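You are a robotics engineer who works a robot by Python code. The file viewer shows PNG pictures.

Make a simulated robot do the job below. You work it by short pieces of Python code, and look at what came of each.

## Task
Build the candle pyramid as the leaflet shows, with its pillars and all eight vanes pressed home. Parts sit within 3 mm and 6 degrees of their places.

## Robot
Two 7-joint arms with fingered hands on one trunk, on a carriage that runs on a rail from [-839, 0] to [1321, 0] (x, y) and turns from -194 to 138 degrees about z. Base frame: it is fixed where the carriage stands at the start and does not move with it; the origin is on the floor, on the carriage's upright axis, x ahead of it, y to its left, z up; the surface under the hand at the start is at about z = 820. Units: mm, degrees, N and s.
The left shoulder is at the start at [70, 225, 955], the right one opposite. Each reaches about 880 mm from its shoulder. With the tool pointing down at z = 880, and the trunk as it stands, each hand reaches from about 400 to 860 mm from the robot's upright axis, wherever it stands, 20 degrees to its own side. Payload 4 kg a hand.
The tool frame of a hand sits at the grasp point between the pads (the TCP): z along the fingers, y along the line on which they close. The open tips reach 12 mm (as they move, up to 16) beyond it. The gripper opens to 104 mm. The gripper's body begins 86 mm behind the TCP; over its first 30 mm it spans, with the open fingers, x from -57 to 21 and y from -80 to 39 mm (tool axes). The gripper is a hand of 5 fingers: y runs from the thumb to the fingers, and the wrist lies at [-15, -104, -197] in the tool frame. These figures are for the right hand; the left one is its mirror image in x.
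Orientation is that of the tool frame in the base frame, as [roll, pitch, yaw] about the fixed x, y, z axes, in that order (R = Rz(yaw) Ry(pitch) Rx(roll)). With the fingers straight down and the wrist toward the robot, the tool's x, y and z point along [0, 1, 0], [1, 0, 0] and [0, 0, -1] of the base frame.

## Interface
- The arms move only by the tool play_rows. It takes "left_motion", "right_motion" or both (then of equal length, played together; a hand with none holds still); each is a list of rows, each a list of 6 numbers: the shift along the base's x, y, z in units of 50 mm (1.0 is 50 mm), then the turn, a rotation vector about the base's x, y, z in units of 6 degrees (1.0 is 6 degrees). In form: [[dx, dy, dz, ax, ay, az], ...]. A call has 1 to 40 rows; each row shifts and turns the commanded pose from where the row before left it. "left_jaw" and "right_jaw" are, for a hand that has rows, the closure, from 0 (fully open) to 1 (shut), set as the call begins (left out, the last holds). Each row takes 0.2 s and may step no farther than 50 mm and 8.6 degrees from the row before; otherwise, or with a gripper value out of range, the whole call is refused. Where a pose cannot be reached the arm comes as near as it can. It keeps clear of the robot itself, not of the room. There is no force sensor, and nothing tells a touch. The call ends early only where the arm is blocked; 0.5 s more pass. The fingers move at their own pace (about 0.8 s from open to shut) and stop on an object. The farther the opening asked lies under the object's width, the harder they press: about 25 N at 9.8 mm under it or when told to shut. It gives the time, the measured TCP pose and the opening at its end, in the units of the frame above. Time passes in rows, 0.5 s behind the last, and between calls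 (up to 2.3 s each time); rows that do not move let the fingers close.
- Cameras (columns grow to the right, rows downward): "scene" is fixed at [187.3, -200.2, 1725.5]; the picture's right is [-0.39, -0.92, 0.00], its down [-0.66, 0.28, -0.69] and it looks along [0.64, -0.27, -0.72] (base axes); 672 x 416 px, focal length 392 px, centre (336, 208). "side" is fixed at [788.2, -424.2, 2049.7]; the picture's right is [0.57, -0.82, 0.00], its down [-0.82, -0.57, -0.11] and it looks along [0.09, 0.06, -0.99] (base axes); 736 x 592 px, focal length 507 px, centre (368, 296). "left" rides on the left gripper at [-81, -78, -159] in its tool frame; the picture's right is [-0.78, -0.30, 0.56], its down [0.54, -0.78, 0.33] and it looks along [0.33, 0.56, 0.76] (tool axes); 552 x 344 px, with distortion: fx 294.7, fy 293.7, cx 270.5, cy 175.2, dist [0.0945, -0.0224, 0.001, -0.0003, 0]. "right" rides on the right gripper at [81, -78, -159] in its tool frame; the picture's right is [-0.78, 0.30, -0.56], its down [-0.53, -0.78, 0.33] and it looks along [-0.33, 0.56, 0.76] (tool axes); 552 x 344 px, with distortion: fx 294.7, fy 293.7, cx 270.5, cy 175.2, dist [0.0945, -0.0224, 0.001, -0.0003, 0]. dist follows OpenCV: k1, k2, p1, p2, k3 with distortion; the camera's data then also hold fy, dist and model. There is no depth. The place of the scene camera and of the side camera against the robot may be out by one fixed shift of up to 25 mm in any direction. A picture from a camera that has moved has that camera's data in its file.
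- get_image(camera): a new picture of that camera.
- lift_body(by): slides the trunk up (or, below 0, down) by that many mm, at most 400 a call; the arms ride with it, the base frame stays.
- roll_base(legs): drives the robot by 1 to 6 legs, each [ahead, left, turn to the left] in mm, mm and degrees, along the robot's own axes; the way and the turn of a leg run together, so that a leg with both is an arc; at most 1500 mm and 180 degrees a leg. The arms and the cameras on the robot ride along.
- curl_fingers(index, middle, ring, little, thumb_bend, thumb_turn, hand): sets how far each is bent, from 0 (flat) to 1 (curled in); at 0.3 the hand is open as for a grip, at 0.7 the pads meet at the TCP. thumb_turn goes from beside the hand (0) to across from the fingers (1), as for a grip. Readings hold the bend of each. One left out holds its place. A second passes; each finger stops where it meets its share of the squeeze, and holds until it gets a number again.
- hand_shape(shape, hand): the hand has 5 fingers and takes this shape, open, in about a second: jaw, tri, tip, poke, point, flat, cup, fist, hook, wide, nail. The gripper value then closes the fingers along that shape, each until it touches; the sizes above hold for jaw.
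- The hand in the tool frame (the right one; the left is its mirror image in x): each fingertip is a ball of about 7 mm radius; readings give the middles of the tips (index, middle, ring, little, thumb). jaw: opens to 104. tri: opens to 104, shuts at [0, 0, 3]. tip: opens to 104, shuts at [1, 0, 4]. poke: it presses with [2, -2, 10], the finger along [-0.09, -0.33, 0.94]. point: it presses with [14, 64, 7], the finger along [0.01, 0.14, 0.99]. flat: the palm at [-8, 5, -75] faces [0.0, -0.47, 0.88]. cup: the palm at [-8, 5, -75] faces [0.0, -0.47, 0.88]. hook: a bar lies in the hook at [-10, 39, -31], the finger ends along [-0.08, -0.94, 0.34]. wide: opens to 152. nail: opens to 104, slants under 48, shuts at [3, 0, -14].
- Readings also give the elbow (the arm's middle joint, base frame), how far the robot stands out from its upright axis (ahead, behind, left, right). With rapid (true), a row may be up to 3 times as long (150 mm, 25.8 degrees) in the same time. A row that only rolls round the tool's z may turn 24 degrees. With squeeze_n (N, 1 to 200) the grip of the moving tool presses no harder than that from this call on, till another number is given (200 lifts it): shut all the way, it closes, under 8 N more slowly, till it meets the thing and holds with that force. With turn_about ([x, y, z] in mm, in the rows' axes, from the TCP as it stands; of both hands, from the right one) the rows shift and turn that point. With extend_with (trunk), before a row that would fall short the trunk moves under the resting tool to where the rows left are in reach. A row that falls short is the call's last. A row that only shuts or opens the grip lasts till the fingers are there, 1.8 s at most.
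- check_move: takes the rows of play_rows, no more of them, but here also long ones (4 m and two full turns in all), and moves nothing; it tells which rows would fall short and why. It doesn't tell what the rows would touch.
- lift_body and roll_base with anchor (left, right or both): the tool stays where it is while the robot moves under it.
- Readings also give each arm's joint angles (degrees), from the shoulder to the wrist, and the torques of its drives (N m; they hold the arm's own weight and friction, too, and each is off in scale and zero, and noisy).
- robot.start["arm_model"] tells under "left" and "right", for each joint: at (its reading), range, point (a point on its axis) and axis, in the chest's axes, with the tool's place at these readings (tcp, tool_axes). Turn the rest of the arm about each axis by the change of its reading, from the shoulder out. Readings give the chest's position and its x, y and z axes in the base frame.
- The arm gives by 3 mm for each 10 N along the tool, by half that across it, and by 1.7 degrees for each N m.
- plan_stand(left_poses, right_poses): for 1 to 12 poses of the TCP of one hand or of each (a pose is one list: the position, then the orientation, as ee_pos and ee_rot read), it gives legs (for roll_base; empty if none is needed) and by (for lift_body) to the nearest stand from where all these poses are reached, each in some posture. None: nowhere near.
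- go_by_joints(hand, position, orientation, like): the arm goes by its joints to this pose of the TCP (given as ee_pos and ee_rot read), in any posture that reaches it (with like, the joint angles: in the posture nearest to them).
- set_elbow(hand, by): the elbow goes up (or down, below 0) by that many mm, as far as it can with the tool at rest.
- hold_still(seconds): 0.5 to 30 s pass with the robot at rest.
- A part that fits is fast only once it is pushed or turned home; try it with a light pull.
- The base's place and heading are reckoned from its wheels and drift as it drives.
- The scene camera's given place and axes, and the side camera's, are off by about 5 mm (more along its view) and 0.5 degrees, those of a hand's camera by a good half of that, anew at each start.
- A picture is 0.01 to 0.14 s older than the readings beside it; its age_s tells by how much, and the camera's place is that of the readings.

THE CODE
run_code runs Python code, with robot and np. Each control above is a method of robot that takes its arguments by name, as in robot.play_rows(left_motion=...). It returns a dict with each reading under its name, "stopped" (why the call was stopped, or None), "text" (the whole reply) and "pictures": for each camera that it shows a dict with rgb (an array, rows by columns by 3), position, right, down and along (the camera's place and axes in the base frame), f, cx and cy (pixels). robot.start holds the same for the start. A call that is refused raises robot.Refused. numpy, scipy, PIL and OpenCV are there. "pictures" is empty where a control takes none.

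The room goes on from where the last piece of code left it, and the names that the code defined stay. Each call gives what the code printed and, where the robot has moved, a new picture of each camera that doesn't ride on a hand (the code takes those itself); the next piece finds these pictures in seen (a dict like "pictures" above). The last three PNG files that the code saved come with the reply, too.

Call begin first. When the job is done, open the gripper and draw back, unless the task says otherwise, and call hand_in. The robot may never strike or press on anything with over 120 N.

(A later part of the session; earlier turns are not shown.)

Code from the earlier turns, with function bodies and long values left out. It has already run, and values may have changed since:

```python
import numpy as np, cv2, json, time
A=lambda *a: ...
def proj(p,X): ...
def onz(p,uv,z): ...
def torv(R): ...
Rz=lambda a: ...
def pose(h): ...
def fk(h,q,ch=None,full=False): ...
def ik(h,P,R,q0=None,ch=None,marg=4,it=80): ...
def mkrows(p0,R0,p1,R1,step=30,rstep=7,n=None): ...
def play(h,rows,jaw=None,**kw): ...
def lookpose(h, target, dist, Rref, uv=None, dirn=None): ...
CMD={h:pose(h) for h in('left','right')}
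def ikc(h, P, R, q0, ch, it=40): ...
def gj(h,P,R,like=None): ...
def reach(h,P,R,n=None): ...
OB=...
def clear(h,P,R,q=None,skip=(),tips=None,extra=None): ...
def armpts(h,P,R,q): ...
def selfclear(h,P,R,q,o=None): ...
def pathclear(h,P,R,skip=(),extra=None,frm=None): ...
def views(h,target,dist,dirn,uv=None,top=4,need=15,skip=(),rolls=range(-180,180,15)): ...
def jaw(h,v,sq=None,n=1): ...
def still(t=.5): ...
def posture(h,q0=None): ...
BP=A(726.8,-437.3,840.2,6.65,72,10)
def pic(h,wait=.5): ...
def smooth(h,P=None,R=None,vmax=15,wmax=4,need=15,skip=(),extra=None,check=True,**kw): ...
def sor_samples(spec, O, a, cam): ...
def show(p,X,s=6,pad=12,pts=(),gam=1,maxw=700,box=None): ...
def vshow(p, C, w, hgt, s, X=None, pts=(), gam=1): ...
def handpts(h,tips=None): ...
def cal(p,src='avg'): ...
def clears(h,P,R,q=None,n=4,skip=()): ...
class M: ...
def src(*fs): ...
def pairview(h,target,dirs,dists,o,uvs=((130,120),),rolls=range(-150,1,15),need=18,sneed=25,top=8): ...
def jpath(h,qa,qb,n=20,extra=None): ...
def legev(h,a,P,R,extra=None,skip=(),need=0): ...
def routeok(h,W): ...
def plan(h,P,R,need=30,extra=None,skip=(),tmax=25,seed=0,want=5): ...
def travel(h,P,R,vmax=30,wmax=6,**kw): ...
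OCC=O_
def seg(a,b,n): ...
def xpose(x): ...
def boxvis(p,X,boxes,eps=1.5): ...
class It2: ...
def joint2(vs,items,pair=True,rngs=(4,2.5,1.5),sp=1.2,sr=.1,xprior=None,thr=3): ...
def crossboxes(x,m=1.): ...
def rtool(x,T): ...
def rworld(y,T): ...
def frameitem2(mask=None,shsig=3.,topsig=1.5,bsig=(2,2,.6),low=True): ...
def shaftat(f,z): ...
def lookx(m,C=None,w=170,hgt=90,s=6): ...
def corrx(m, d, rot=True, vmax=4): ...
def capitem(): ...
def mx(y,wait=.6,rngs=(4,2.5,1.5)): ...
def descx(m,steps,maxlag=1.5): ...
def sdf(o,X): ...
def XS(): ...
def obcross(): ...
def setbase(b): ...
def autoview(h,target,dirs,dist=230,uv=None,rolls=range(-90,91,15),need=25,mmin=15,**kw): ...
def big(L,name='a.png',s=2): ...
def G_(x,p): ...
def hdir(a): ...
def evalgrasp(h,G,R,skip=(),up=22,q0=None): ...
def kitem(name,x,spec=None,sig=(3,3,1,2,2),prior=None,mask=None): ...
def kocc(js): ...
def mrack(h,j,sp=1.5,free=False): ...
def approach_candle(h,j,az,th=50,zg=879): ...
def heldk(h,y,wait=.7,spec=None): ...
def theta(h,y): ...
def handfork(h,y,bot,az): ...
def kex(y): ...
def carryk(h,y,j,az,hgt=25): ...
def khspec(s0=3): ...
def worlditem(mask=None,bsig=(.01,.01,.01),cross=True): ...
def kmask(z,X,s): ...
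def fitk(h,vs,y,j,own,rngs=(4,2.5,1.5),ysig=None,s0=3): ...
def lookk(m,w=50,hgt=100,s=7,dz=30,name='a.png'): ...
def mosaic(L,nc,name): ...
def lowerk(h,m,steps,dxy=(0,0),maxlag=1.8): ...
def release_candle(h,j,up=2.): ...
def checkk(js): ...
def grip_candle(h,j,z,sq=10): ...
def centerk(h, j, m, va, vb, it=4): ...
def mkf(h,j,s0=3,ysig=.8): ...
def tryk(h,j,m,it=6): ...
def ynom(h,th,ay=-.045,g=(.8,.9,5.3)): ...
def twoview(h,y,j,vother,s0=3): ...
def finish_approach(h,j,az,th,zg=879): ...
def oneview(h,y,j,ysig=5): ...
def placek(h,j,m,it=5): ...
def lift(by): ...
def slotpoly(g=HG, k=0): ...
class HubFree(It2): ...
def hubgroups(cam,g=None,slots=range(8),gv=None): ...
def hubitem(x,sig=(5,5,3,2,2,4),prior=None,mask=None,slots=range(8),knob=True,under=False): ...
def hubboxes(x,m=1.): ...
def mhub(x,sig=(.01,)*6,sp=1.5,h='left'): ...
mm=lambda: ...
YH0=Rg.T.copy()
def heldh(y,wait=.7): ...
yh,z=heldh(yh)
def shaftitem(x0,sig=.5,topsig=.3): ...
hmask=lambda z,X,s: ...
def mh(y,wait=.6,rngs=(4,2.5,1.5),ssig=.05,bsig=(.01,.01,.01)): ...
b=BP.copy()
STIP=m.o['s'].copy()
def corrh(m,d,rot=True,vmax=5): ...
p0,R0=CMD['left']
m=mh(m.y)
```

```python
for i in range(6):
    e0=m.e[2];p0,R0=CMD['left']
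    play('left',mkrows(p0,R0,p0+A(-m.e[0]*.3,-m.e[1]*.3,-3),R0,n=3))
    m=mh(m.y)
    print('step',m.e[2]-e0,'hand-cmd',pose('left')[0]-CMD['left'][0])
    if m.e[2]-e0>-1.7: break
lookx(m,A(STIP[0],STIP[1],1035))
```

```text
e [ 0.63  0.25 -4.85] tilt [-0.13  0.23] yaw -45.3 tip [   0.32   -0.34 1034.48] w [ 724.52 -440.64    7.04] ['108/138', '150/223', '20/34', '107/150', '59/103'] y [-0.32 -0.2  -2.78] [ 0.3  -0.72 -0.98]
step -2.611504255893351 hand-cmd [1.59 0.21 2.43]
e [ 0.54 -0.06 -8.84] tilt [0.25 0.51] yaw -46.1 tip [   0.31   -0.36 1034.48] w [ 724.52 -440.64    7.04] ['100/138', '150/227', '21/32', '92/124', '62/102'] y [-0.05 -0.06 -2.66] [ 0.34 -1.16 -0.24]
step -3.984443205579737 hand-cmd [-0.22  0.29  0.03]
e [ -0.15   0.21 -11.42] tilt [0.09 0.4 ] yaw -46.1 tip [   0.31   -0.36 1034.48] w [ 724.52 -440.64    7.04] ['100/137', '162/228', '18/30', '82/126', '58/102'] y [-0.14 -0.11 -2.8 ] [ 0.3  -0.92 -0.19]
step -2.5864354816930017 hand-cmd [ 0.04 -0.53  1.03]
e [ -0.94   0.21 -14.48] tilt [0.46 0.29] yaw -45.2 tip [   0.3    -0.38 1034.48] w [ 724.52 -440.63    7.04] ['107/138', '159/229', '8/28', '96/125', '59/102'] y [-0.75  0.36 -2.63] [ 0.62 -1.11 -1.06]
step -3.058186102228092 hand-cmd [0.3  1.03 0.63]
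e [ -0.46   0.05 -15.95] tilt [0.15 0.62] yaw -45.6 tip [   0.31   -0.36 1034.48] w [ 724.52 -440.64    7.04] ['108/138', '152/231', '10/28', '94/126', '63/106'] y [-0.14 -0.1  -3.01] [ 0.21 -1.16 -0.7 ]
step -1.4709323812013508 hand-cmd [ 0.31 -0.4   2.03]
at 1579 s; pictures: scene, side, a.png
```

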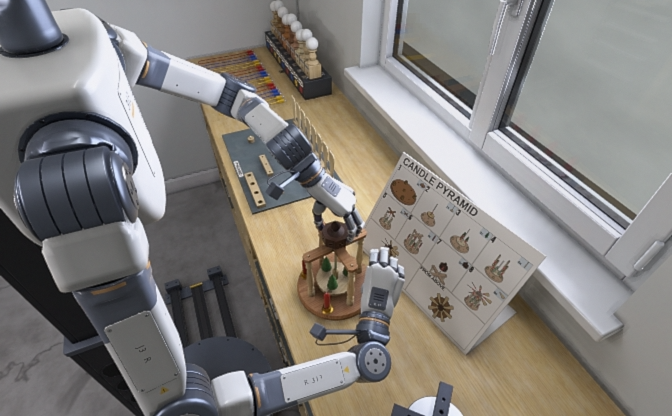

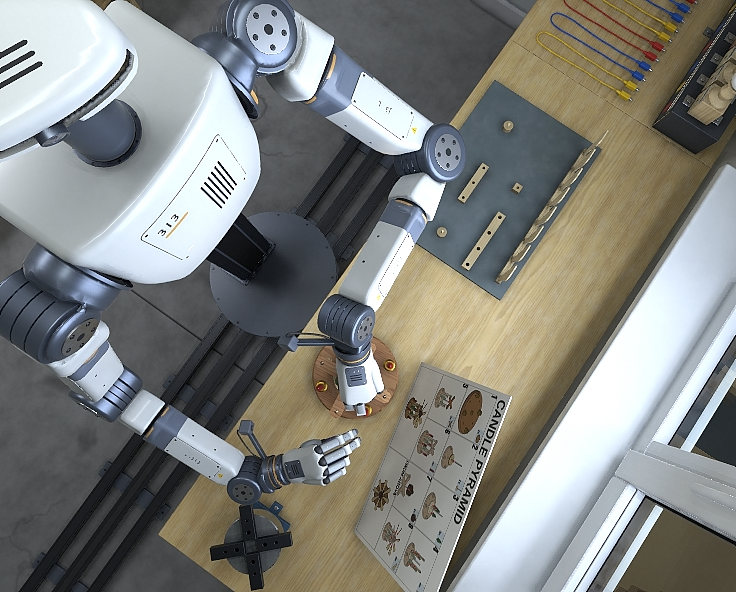

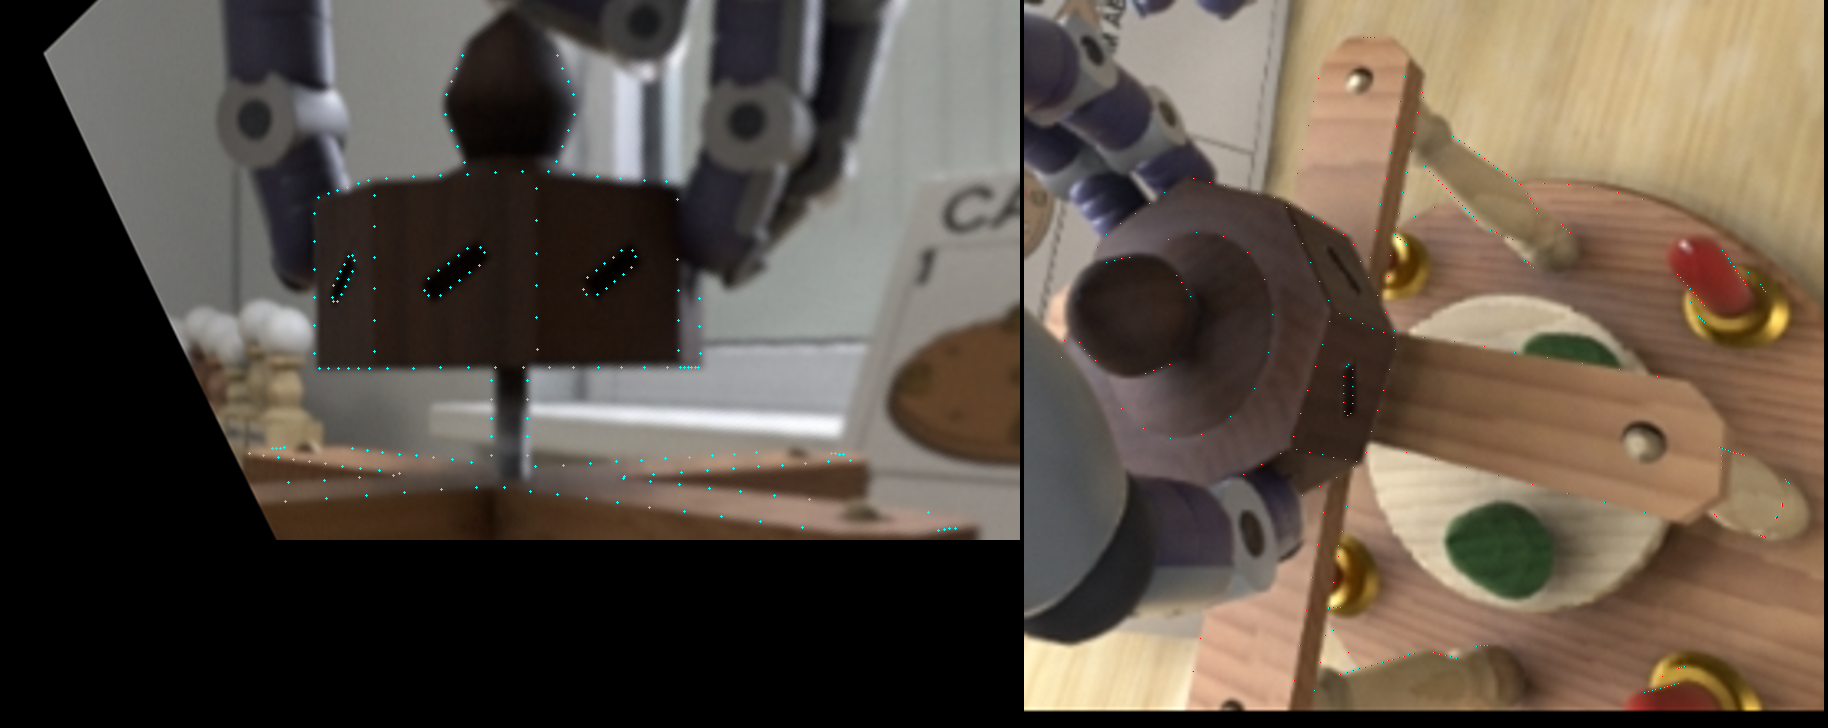

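```python
for i in range(2):
    e0=m.e[2];p0,R0=CMD['left']
    play('left',mkrows(p0,R0,p0+A(0,0,-2),R0,n=2))
    m=mh(m.y)
    print('step',m.e[2]-e0,'hand-cmd',pose('left')[0]-CMD['left'][0])
lookx(m,A(STIP[0],STIP[1],1035))
```

```text
e [ -0.83   0.25 -15.98] tilt [-0.22  0.53] yaw -45.7 tip [   0.31   -0.37 1034.48] w [ 724.52 -440.64    7.04] ['108/138', '159/231', '12/28', '95/127', '66/105'] y [-0.19 -0.22 -3.34] [ 0.09 -0.81 -0.66]
step -0.02529818051300481 hand-cmd [-0.99 -0.7   2.23]
e [ -0.28  -0.15 -15.94] tilt [-0.31  0.69] yaw -45.7 tip [   0.31   -0.36 1034.48] w [ 724.52 -440.64    7.04] ['107/138', '147/232', '9/28', '88/127', '69/105'] y [-0.22 -0.37 -3.75] [ 0.03 -0.84 -0.63]
step 0.04016707065409264 hand-cmd [-0.49 -1.1   4.03]
at 1581 s; pictures: scene, side, a.png
```

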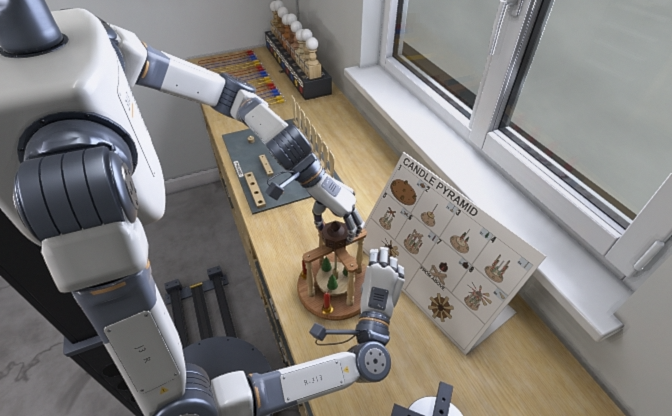

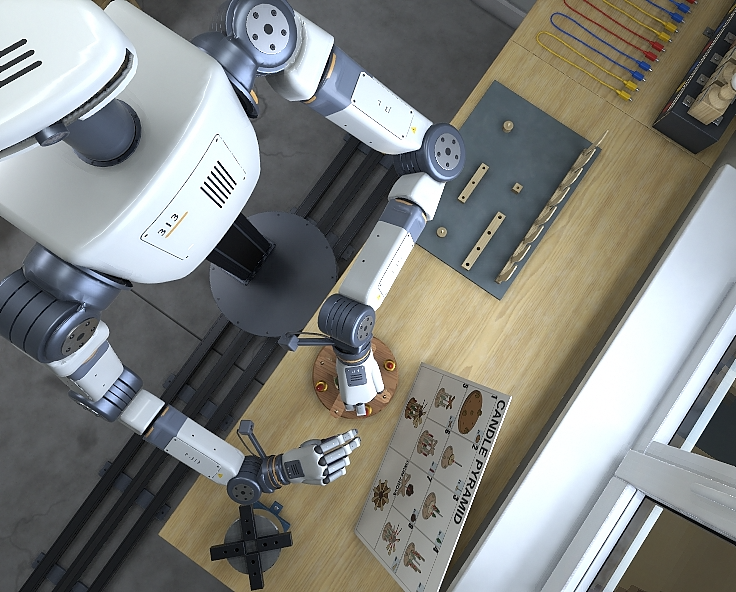

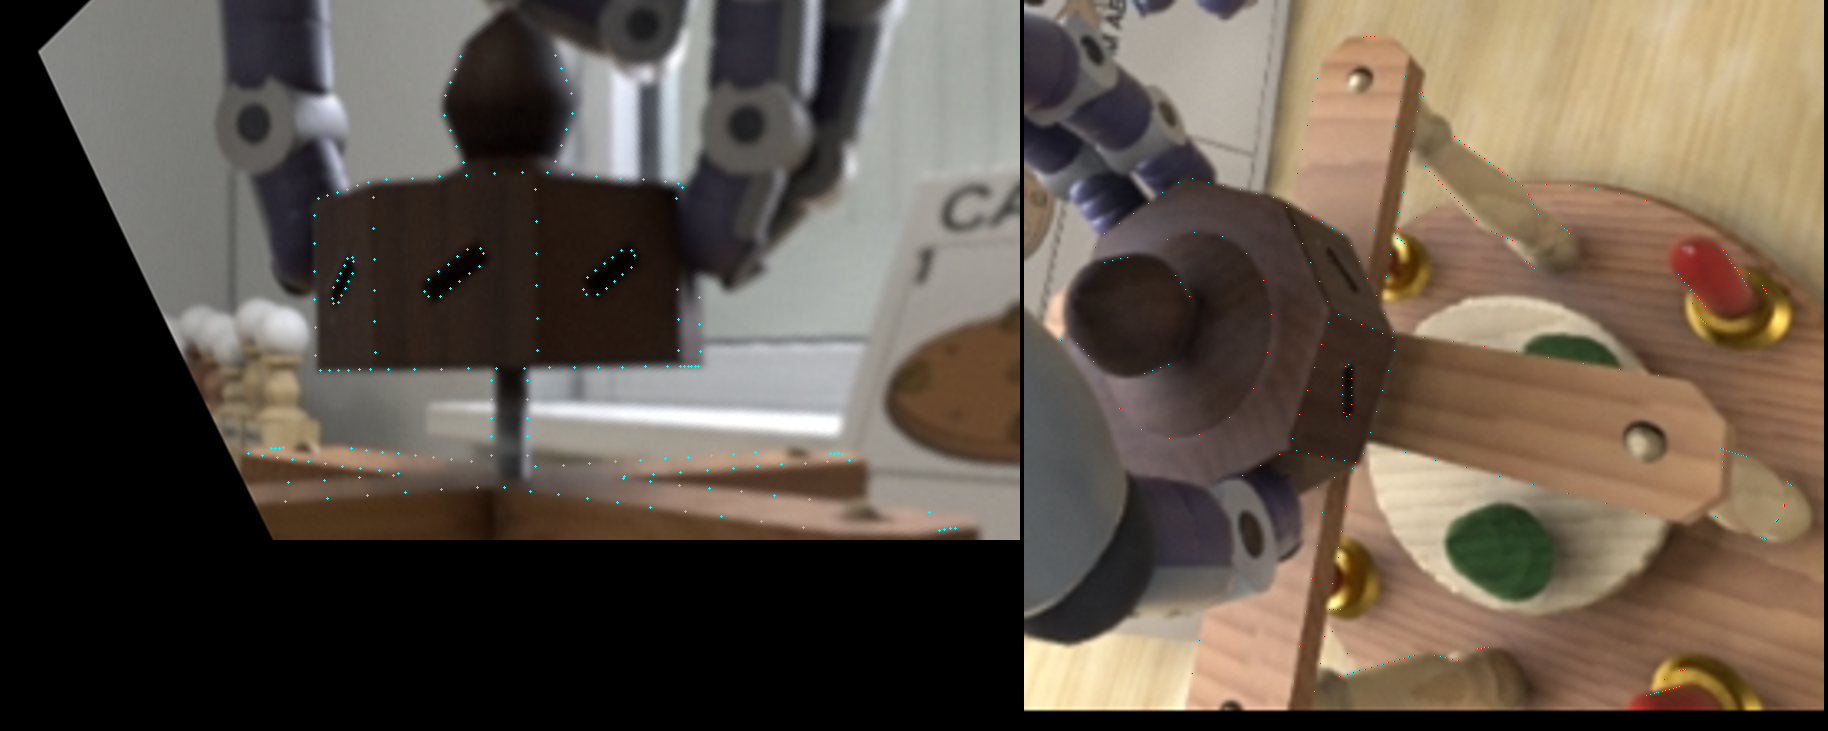

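```python
p0,R0=CMD['left']
play('left',mkrows(p0,R0,p0+A(0,0,3.5),R0,n=3))
m=mh(m.y)
print(jaw('left',.37,n=3));print(jaw('left',.24,n=2))
def mhf(x,wait=.6,cams=('right','left'),sig=(3,3,3,2,2,4),rngs=(6,3,2,1.5),bsig=(.01,.01,.01)):
    still(wait);vs=[pic(c,0) for c in cams]
    I=hubitem(x,sig);I.occ=[]
    vs,o=joint2(vs,[worlditem(hmask,bsig),I],rngs=rngs,sp=1.5,sr=.15,thr=2,pair=len(cams)==2)
    m=M();m.x=o['h'];m.vs=vs;m.o=o;C,Q=xpose(m.x);m.bot=C+Q@A(0,0,-27.9)
    print('hub bottom',m.bot,'tilt',m.x[3:5],'yaw %.1f'%m.x[5],'w',o['w'],list(o['inl'].values()));return m
m2=mhf(m.x);lookx(m2,A(STIP[0],STIP[1],1035))
```

```text
e [ -0.37   0.17 -15.98] tilt [0.3  0.82] yaw -45.0 tip [   0.31   -0.36 1034.48] w [ 724.52 -440.64    7.04] ['105/138', '148/231', '10/28', '97/129', '61/104'] y [-0.3   0.07 -3.32] [ 0.17 -1.4  -1.41]
64.8
77.2
hub bottom [ 724.68 -440.18 1018.51] tilt [0.   0.33] yaw -45.6 w [ 724.52 -440.64    7.04] ['105/138', '140/218', '103/136', '69/116']
at 1586 s; pictures: scene, side, a.png
```

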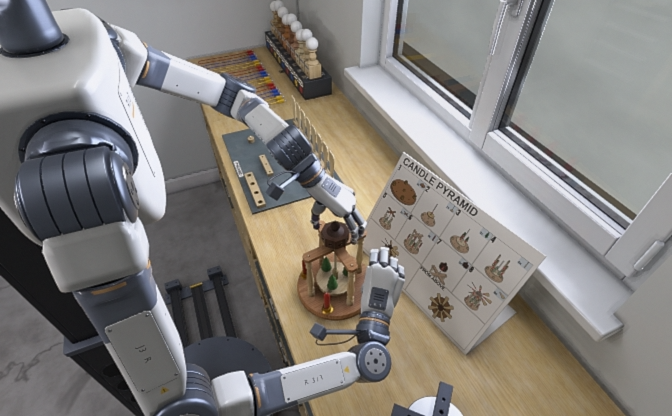

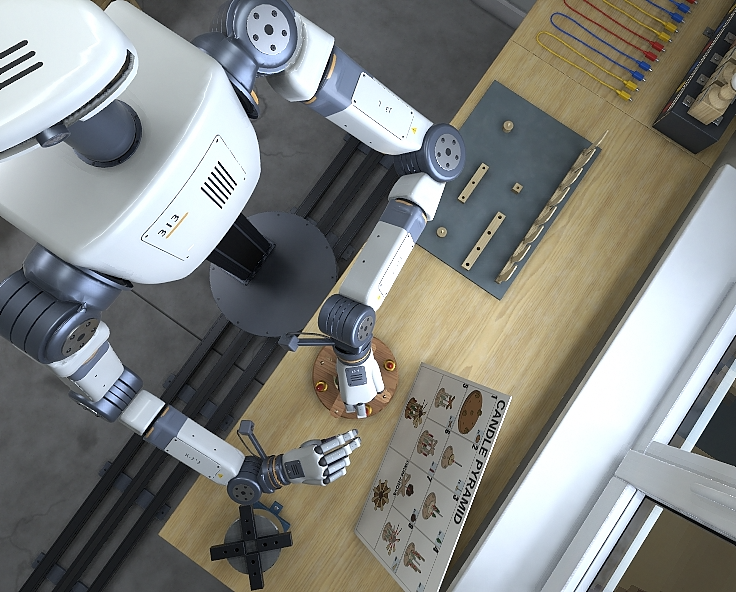

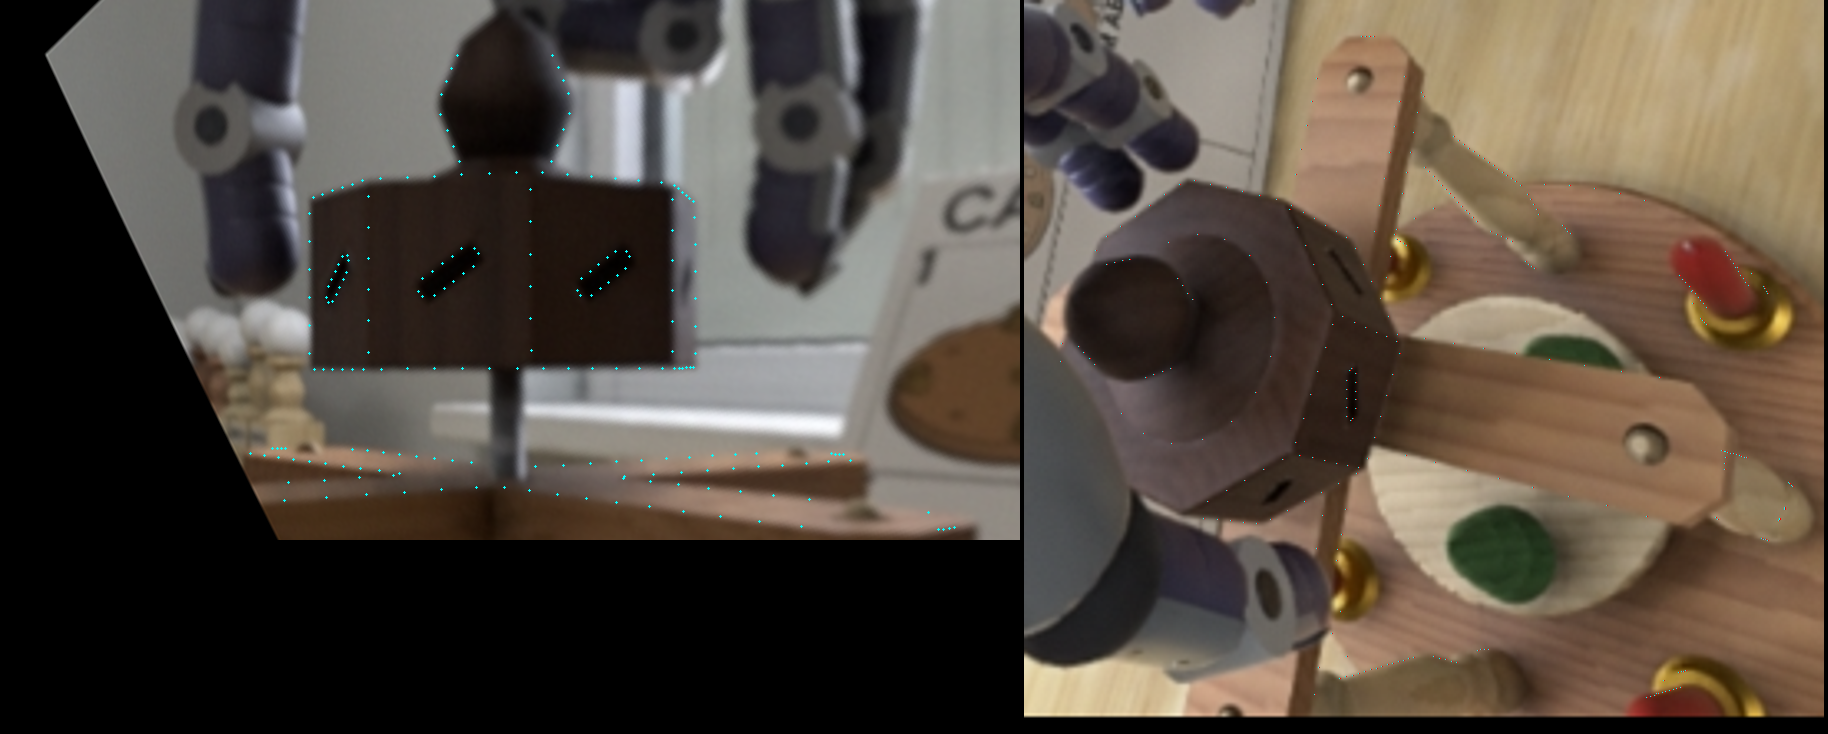

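```python
jaw('left',.15,n=2)
smooth('left',CMD['left'][0]+A(0,0,70),vmax=15,check=False)
m2=mhf(m2.x);HX=m2.x.copy();print(HX)
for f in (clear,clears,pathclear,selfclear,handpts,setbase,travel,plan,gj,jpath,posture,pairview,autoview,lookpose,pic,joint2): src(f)
print({k:(v[0],) for k,v in OB.items()});print(list(OCC)[:5] if isinstance(OCC,dict) else len(OCC))
```

```text
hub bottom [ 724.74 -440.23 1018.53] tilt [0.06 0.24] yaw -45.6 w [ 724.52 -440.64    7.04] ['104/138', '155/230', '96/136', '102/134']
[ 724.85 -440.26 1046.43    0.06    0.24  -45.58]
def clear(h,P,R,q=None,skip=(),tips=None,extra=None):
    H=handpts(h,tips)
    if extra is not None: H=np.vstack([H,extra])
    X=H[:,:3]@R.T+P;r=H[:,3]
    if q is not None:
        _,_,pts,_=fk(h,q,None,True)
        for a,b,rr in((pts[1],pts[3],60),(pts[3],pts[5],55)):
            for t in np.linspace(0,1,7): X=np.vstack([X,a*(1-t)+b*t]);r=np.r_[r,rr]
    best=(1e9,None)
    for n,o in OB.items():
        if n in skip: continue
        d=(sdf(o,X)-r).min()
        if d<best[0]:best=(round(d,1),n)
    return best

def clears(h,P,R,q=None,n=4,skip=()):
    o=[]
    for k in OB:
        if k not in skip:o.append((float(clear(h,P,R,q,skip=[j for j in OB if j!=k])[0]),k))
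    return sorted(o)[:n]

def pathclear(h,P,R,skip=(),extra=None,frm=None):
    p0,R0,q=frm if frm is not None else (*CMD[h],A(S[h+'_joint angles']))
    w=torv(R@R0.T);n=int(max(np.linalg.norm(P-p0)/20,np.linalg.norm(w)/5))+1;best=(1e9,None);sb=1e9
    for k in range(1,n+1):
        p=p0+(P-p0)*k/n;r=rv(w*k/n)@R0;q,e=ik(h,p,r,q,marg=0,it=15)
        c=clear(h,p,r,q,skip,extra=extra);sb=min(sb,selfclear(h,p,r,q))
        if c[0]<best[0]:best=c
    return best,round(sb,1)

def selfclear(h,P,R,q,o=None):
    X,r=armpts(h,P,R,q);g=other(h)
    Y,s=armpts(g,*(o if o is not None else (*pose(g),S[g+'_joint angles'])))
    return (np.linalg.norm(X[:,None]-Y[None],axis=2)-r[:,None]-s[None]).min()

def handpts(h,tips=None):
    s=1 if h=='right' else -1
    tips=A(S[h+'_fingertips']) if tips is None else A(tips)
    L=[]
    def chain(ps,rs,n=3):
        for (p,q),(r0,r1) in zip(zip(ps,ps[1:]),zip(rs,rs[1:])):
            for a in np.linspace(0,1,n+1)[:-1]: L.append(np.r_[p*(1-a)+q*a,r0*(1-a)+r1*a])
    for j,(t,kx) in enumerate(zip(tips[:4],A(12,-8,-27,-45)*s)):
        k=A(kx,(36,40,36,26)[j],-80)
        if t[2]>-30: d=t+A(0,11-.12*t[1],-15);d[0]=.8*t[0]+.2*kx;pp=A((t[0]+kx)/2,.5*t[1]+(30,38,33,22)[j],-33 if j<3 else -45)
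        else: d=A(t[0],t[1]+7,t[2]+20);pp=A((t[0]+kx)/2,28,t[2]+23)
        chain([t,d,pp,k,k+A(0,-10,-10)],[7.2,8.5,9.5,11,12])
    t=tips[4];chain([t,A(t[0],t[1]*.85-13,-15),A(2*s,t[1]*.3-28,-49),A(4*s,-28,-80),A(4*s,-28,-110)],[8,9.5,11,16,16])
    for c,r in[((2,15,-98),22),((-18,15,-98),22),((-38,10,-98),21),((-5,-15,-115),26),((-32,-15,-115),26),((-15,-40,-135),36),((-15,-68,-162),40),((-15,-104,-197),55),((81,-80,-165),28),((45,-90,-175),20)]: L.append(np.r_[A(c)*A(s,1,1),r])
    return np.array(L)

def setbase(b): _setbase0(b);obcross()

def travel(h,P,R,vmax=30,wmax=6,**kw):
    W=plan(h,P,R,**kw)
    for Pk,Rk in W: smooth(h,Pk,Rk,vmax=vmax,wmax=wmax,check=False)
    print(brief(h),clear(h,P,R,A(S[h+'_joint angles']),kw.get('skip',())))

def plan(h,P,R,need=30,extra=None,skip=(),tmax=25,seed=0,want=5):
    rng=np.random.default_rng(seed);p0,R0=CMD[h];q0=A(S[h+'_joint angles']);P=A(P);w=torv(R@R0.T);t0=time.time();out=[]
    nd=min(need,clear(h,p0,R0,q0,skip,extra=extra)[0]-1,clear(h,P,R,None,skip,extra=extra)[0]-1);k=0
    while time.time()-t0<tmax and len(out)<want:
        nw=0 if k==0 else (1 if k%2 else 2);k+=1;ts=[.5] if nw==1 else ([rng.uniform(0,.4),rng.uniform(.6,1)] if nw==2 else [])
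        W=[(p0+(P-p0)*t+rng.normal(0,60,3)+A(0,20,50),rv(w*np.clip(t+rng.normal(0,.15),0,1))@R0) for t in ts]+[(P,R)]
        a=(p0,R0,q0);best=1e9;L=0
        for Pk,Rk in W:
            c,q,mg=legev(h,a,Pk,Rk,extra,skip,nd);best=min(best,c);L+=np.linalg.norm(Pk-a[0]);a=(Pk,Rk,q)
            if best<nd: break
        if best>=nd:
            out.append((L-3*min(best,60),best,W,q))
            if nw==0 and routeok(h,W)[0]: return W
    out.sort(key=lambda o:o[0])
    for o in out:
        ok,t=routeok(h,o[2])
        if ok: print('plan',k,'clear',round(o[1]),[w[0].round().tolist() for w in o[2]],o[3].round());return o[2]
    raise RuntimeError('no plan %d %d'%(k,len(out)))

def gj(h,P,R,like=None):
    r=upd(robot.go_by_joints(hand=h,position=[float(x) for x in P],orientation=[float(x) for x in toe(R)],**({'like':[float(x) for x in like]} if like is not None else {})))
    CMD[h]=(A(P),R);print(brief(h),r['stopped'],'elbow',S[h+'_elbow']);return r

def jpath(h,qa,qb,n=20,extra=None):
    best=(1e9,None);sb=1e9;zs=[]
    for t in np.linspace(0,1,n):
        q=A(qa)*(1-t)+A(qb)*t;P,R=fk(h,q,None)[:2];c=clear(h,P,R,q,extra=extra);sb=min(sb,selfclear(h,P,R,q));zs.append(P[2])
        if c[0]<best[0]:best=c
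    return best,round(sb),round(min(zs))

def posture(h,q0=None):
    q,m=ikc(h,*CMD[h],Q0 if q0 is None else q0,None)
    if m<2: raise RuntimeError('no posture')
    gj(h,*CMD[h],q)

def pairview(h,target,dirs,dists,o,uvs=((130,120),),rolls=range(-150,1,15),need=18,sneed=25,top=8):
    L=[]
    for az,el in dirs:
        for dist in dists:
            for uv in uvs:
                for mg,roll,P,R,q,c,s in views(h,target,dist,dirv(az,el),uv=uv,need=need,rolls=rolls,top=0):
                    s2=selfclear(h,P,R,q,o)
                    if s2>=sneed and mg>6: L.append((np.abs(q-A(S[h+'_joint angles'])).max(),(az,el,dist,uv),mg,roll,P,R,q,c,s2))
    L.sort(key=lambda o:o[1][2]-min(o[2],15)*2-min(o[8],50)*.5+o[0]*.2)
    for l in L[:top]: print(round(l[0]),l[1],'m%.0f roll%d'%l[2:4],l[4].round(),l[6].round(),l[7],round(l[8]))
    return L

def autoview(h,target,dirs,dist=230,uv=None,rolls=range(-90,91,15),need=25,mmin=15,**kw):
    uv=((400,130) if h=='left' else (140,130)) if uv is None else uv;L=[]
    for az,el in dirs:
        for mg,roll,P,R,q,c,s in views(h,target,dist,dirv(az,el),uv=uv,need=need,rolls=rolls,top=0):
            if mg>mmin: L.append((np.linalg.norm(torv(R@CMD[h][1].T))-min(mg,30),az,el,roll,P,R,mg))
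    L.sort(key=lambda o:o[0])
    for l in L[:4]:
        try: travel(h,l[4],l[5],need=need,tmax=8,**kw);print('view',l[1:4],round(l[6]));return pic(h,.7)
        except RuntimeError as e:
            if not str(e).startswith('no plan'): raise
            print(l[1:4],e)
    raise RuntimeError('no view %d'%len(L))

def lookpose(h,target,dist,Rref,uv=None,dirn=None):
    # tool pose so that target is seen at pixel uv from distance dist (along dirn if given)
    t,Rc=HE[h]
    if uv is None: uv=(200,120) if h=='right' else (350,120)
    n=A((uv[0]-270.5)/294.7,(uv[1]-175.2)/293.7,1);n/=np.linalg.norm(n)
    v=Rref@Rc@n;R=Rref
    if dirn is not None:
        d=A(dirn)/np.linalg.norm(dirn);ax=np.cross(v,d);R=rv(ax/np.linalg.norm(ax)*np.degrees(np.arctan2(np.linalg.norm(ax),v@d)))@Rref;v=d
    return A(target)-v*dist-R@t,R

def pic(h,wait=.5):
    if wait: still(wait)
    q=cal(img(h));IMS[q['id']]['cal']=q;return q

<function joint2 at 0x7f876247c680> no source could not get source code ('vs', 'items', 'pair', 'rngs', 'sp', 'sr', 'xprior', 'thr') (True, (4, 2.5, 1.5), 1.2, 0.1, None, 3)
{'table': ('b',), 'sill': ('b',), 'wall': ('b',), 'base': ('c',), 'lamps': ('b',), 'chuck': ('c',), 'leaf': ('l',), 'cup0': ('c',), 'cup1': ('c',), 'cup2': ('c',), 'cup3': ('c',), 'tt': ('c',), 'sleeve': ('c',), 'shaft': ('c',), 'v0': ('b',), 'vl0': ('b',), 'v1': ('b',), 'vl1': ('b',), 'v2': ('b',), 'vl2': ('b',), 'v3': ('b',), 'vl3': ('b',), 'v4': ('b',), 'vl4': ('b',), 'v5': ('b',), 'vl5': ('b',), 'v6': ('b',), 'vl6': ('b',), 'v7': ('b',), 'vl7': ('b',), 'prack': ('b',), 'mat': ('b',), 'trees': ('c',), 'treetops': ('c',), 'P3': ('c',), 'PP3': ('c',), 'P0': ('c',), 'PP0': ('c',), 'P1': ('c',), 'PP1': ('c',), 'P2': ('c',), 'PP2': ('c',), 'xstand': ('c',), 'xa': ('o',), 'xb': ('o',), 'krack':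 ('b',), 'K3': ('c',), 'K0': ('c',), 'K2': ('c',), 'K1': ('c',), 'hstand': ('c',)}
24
at 1589 s; pictures: scene, side
```

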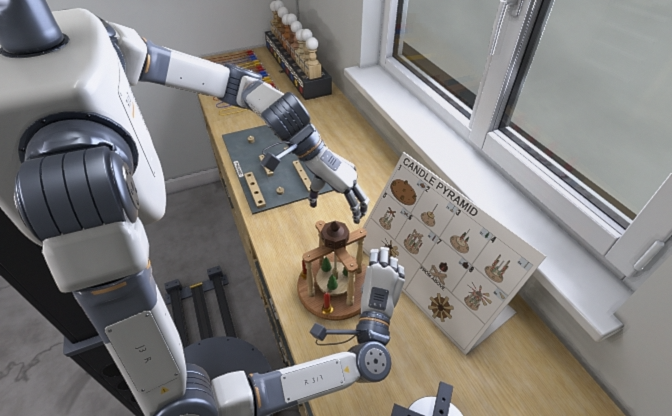

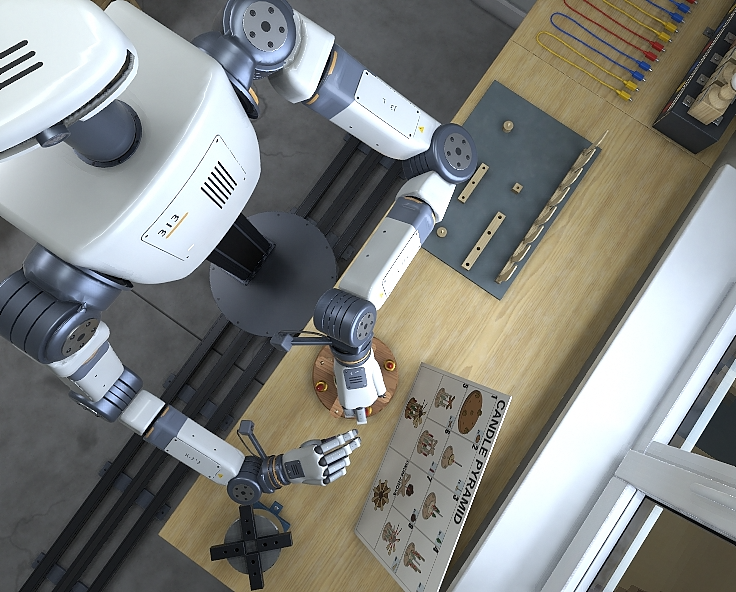

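```python
for k in ('base','shaft','xa','v0','vl0','v7','vl7','leaf','mat','P0','K0','hstand','prack','krack','lamps'): print(k,OB[k])
print(OCC[:3],OCC[-3:])
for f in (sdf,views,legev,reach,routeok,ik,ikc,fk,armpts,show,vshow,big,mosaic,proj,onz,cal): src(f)
for n in ('VV','VH','VK'):
    q=globals()[n][0];print(n,q['position'],q['cam'])
mosaic([globals()[n][0]['rgb'] for n in ('VV','VH','VK')],3,'a.png')
```

```text
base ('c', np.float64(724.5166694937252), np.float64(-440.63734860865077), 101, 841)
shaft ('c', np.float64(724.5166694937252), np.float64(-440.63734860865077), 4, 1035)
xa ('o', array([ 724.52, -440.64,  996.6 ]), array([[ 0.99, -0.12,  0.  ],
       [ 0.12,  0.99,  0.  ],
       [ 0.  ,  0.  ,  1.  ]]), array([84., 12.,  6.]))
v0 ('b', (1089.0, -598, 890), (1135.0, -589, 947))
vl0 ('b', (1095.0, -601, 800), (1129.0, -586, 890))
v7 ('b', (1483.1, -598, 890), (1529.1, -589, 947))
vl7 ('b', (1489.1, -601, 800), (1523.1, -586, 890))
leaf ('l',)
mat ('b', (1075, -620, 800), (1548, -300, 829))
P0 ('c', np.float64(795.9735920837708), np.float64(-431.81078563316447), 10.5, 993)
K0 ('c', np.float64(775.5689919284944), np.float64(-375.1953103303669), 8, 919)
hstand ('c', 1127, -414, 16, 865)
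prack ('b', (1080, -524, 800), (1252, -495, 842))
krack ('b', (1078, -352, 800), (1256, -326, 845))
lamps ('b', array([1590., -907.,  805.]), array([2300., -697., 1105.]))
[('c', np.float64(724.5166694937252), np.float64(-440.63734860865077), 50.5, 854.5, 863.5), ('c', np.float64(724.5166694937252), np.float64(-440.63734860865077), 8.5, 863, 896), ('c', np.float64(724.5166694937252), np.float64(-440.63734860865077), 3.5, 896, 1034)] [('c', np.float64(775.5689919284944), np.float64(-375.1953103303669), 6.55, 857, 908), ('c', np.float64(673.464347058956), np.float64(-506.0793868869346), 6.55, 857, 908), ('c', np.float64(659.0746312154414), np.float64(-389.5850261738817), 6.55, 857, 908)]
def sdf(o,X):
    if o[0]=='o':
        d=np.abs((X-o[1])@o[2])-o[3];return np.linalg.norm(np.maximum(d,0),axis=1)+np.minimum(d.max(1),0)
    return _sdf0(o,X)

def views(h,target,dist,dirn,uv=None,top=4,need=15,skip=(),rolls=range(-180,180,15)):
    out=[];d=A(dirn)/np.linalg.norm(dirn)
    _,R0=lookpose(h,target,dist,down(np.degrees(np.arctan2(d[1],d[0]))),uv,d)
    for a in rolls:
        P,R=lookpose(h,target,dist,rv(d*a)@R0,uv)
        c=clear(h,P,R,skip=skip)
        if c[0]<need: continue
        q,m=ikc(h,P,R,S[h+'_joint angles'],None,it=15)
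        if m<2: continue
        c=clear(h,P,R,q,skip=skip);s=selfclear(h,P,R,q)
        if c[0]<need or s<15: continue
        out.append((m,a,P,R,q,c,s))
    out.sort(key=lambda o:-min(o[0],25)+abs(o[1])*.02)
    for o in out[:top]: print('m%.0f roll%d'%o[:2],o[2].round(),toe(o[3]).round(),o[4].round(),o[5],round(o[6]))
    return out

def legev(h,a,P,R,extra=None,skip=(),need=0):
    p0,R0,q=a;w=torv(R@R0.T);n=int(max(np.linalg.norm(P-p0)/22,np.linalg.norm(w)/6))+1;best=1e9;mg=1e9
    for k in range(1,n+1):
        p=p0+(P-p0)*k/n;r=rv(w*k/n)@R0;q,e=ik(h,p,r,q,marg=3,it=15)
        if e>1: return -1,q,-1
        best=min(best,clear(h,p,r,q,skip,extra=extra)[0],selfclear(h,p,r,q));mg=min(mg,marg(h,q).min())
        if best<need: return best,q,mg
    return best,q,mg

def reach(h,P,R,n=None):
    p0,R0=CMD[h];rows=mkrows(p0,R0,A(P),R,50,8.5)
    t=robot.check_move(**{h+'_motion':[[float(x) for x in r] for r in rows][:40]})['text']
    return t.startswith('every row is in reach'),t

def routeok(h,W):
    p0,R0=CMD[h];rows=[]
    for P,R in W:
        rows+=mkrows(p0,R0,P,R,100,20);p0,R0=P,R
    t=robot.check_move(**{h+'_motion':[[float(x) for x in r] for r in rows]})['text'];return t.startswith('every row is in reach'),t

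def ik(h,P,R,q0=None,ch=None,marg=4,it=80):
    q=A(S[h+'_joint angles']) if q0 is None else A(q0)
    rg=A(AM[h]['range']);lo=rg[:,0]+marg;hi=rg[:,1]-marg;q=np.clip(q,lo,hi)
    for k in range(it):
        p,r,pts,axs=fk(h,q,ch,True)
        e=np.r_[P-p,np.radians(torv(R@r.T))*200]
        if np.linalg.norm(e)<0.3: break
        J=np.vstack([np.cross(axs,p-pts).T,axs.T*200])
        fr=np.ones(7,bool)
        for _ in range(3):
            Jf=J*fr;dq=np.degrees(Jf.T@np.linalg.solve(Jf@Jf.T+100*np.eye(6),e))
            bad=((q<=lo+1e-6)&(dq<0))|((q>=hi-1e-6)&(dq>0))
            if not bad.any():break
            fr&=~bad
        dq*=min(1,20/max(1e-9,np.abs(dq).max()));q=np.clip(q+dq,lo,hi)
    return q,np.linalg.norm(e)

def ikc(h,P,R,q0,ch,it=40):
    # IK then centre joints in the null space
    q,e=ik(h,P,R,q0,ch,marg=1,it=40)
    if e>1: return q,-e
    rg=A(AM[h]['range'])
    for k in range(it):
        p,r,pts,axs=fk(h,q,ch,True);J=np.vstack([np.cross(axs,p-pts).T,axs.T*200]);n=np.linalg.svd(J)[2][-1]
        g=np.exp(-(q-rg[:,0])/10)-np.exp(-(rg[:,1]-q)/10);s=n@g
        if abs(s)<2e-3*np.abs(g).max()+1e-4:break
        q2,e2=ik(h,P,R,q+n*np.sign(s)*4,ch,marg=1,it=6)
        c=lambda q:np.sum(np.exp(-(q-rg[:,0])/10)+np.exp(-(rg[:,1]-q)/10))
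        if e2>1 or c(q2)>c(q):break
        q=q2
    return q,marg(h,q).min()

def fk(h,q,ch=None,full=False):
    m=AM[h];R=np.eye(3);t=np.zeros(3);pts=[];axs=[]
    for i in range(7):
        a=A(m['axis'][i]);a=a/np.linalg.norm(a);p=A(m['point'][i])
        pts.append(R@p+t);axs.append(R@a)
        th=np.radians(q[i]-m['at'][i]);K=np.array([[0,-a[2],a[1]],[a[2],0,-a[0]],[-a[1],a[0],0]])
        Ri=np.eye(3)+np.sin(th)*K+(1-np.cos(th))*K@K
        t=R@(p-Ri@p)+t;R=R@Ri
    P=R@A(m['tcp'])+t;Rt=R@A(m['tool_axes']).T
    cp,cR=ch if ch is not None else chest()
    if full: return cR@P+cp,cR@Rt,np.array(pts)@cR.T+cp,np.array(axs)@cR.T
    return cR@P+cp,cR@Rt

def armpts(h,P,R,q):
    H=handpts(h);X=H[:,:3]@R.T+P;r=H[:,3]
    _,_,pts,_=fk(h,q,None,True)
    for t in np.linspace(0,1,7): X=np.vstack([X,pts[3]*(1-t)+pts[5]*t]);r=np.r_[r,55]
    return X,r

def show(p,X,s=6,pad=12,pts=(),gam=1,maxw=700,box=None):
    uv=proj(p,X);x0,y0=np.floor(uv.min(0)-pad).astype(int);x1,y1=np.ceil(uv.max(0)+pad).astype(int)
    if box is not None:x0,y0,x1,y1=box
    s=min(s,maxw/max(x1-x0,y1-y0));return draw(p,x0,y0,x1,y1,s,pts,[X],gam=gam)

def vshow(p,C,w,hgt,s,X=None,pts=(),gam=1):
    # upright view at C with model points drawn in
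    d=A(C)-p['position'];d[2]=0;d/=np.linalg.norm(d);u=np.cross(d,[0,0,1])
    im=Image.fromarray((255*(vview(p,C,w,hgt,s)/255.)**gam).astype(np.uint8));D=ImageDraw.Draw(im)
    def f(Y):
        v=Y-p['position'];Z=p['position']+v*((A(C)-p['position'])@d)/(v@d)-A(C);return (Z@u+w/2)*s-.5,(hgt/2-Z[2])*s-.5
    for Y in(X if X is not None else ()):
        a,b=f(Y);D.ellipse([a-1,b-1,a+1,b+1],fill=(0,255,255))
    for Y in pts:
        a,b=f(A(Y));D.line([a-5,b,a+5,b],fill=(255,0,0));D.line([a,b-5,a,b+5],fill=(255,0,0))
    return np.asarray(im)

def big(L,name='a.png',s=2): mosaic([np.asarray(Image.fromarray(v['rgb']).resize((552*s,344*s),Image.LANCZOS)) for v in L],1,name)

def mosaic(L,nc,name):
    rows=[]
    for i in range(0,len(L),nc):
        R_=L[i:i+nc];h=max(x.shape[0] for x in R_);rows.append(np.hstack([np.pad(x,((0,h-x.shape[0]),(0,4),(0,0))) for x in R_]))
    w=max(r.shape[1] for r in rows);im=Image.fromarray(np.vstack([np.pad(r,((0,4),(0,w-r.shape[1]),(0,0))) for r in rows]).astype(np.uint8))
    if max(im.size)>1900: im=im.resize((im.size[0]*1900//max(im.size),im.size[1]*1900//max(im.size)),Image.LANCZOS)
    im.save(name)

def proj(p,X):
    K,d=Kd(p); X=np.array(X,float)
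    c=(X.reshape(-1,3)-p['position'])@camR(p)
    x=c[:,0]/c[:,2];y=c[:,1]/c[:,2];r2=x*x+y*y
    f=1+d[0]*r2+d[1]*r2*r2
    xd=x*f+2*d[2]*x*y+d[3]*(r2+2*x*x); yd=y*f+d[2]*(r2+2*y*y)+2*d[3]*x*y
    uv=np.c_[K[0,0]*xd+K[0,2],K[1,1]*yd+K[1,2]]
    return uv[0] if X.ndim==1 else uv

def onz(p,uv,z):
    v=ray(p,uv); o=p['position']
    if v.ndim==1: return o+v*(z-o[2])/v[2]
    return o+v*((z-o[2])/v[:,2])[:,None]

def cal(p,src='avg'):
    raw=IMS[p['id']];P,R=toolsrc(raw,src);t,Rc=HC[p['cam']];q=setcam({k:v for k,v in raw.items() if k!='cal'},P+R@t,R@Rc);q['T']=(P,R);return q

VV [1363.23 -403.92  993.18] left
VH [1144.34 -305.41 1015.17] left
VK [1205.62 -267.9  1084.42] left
at 1589 s; pictures: a.png
```

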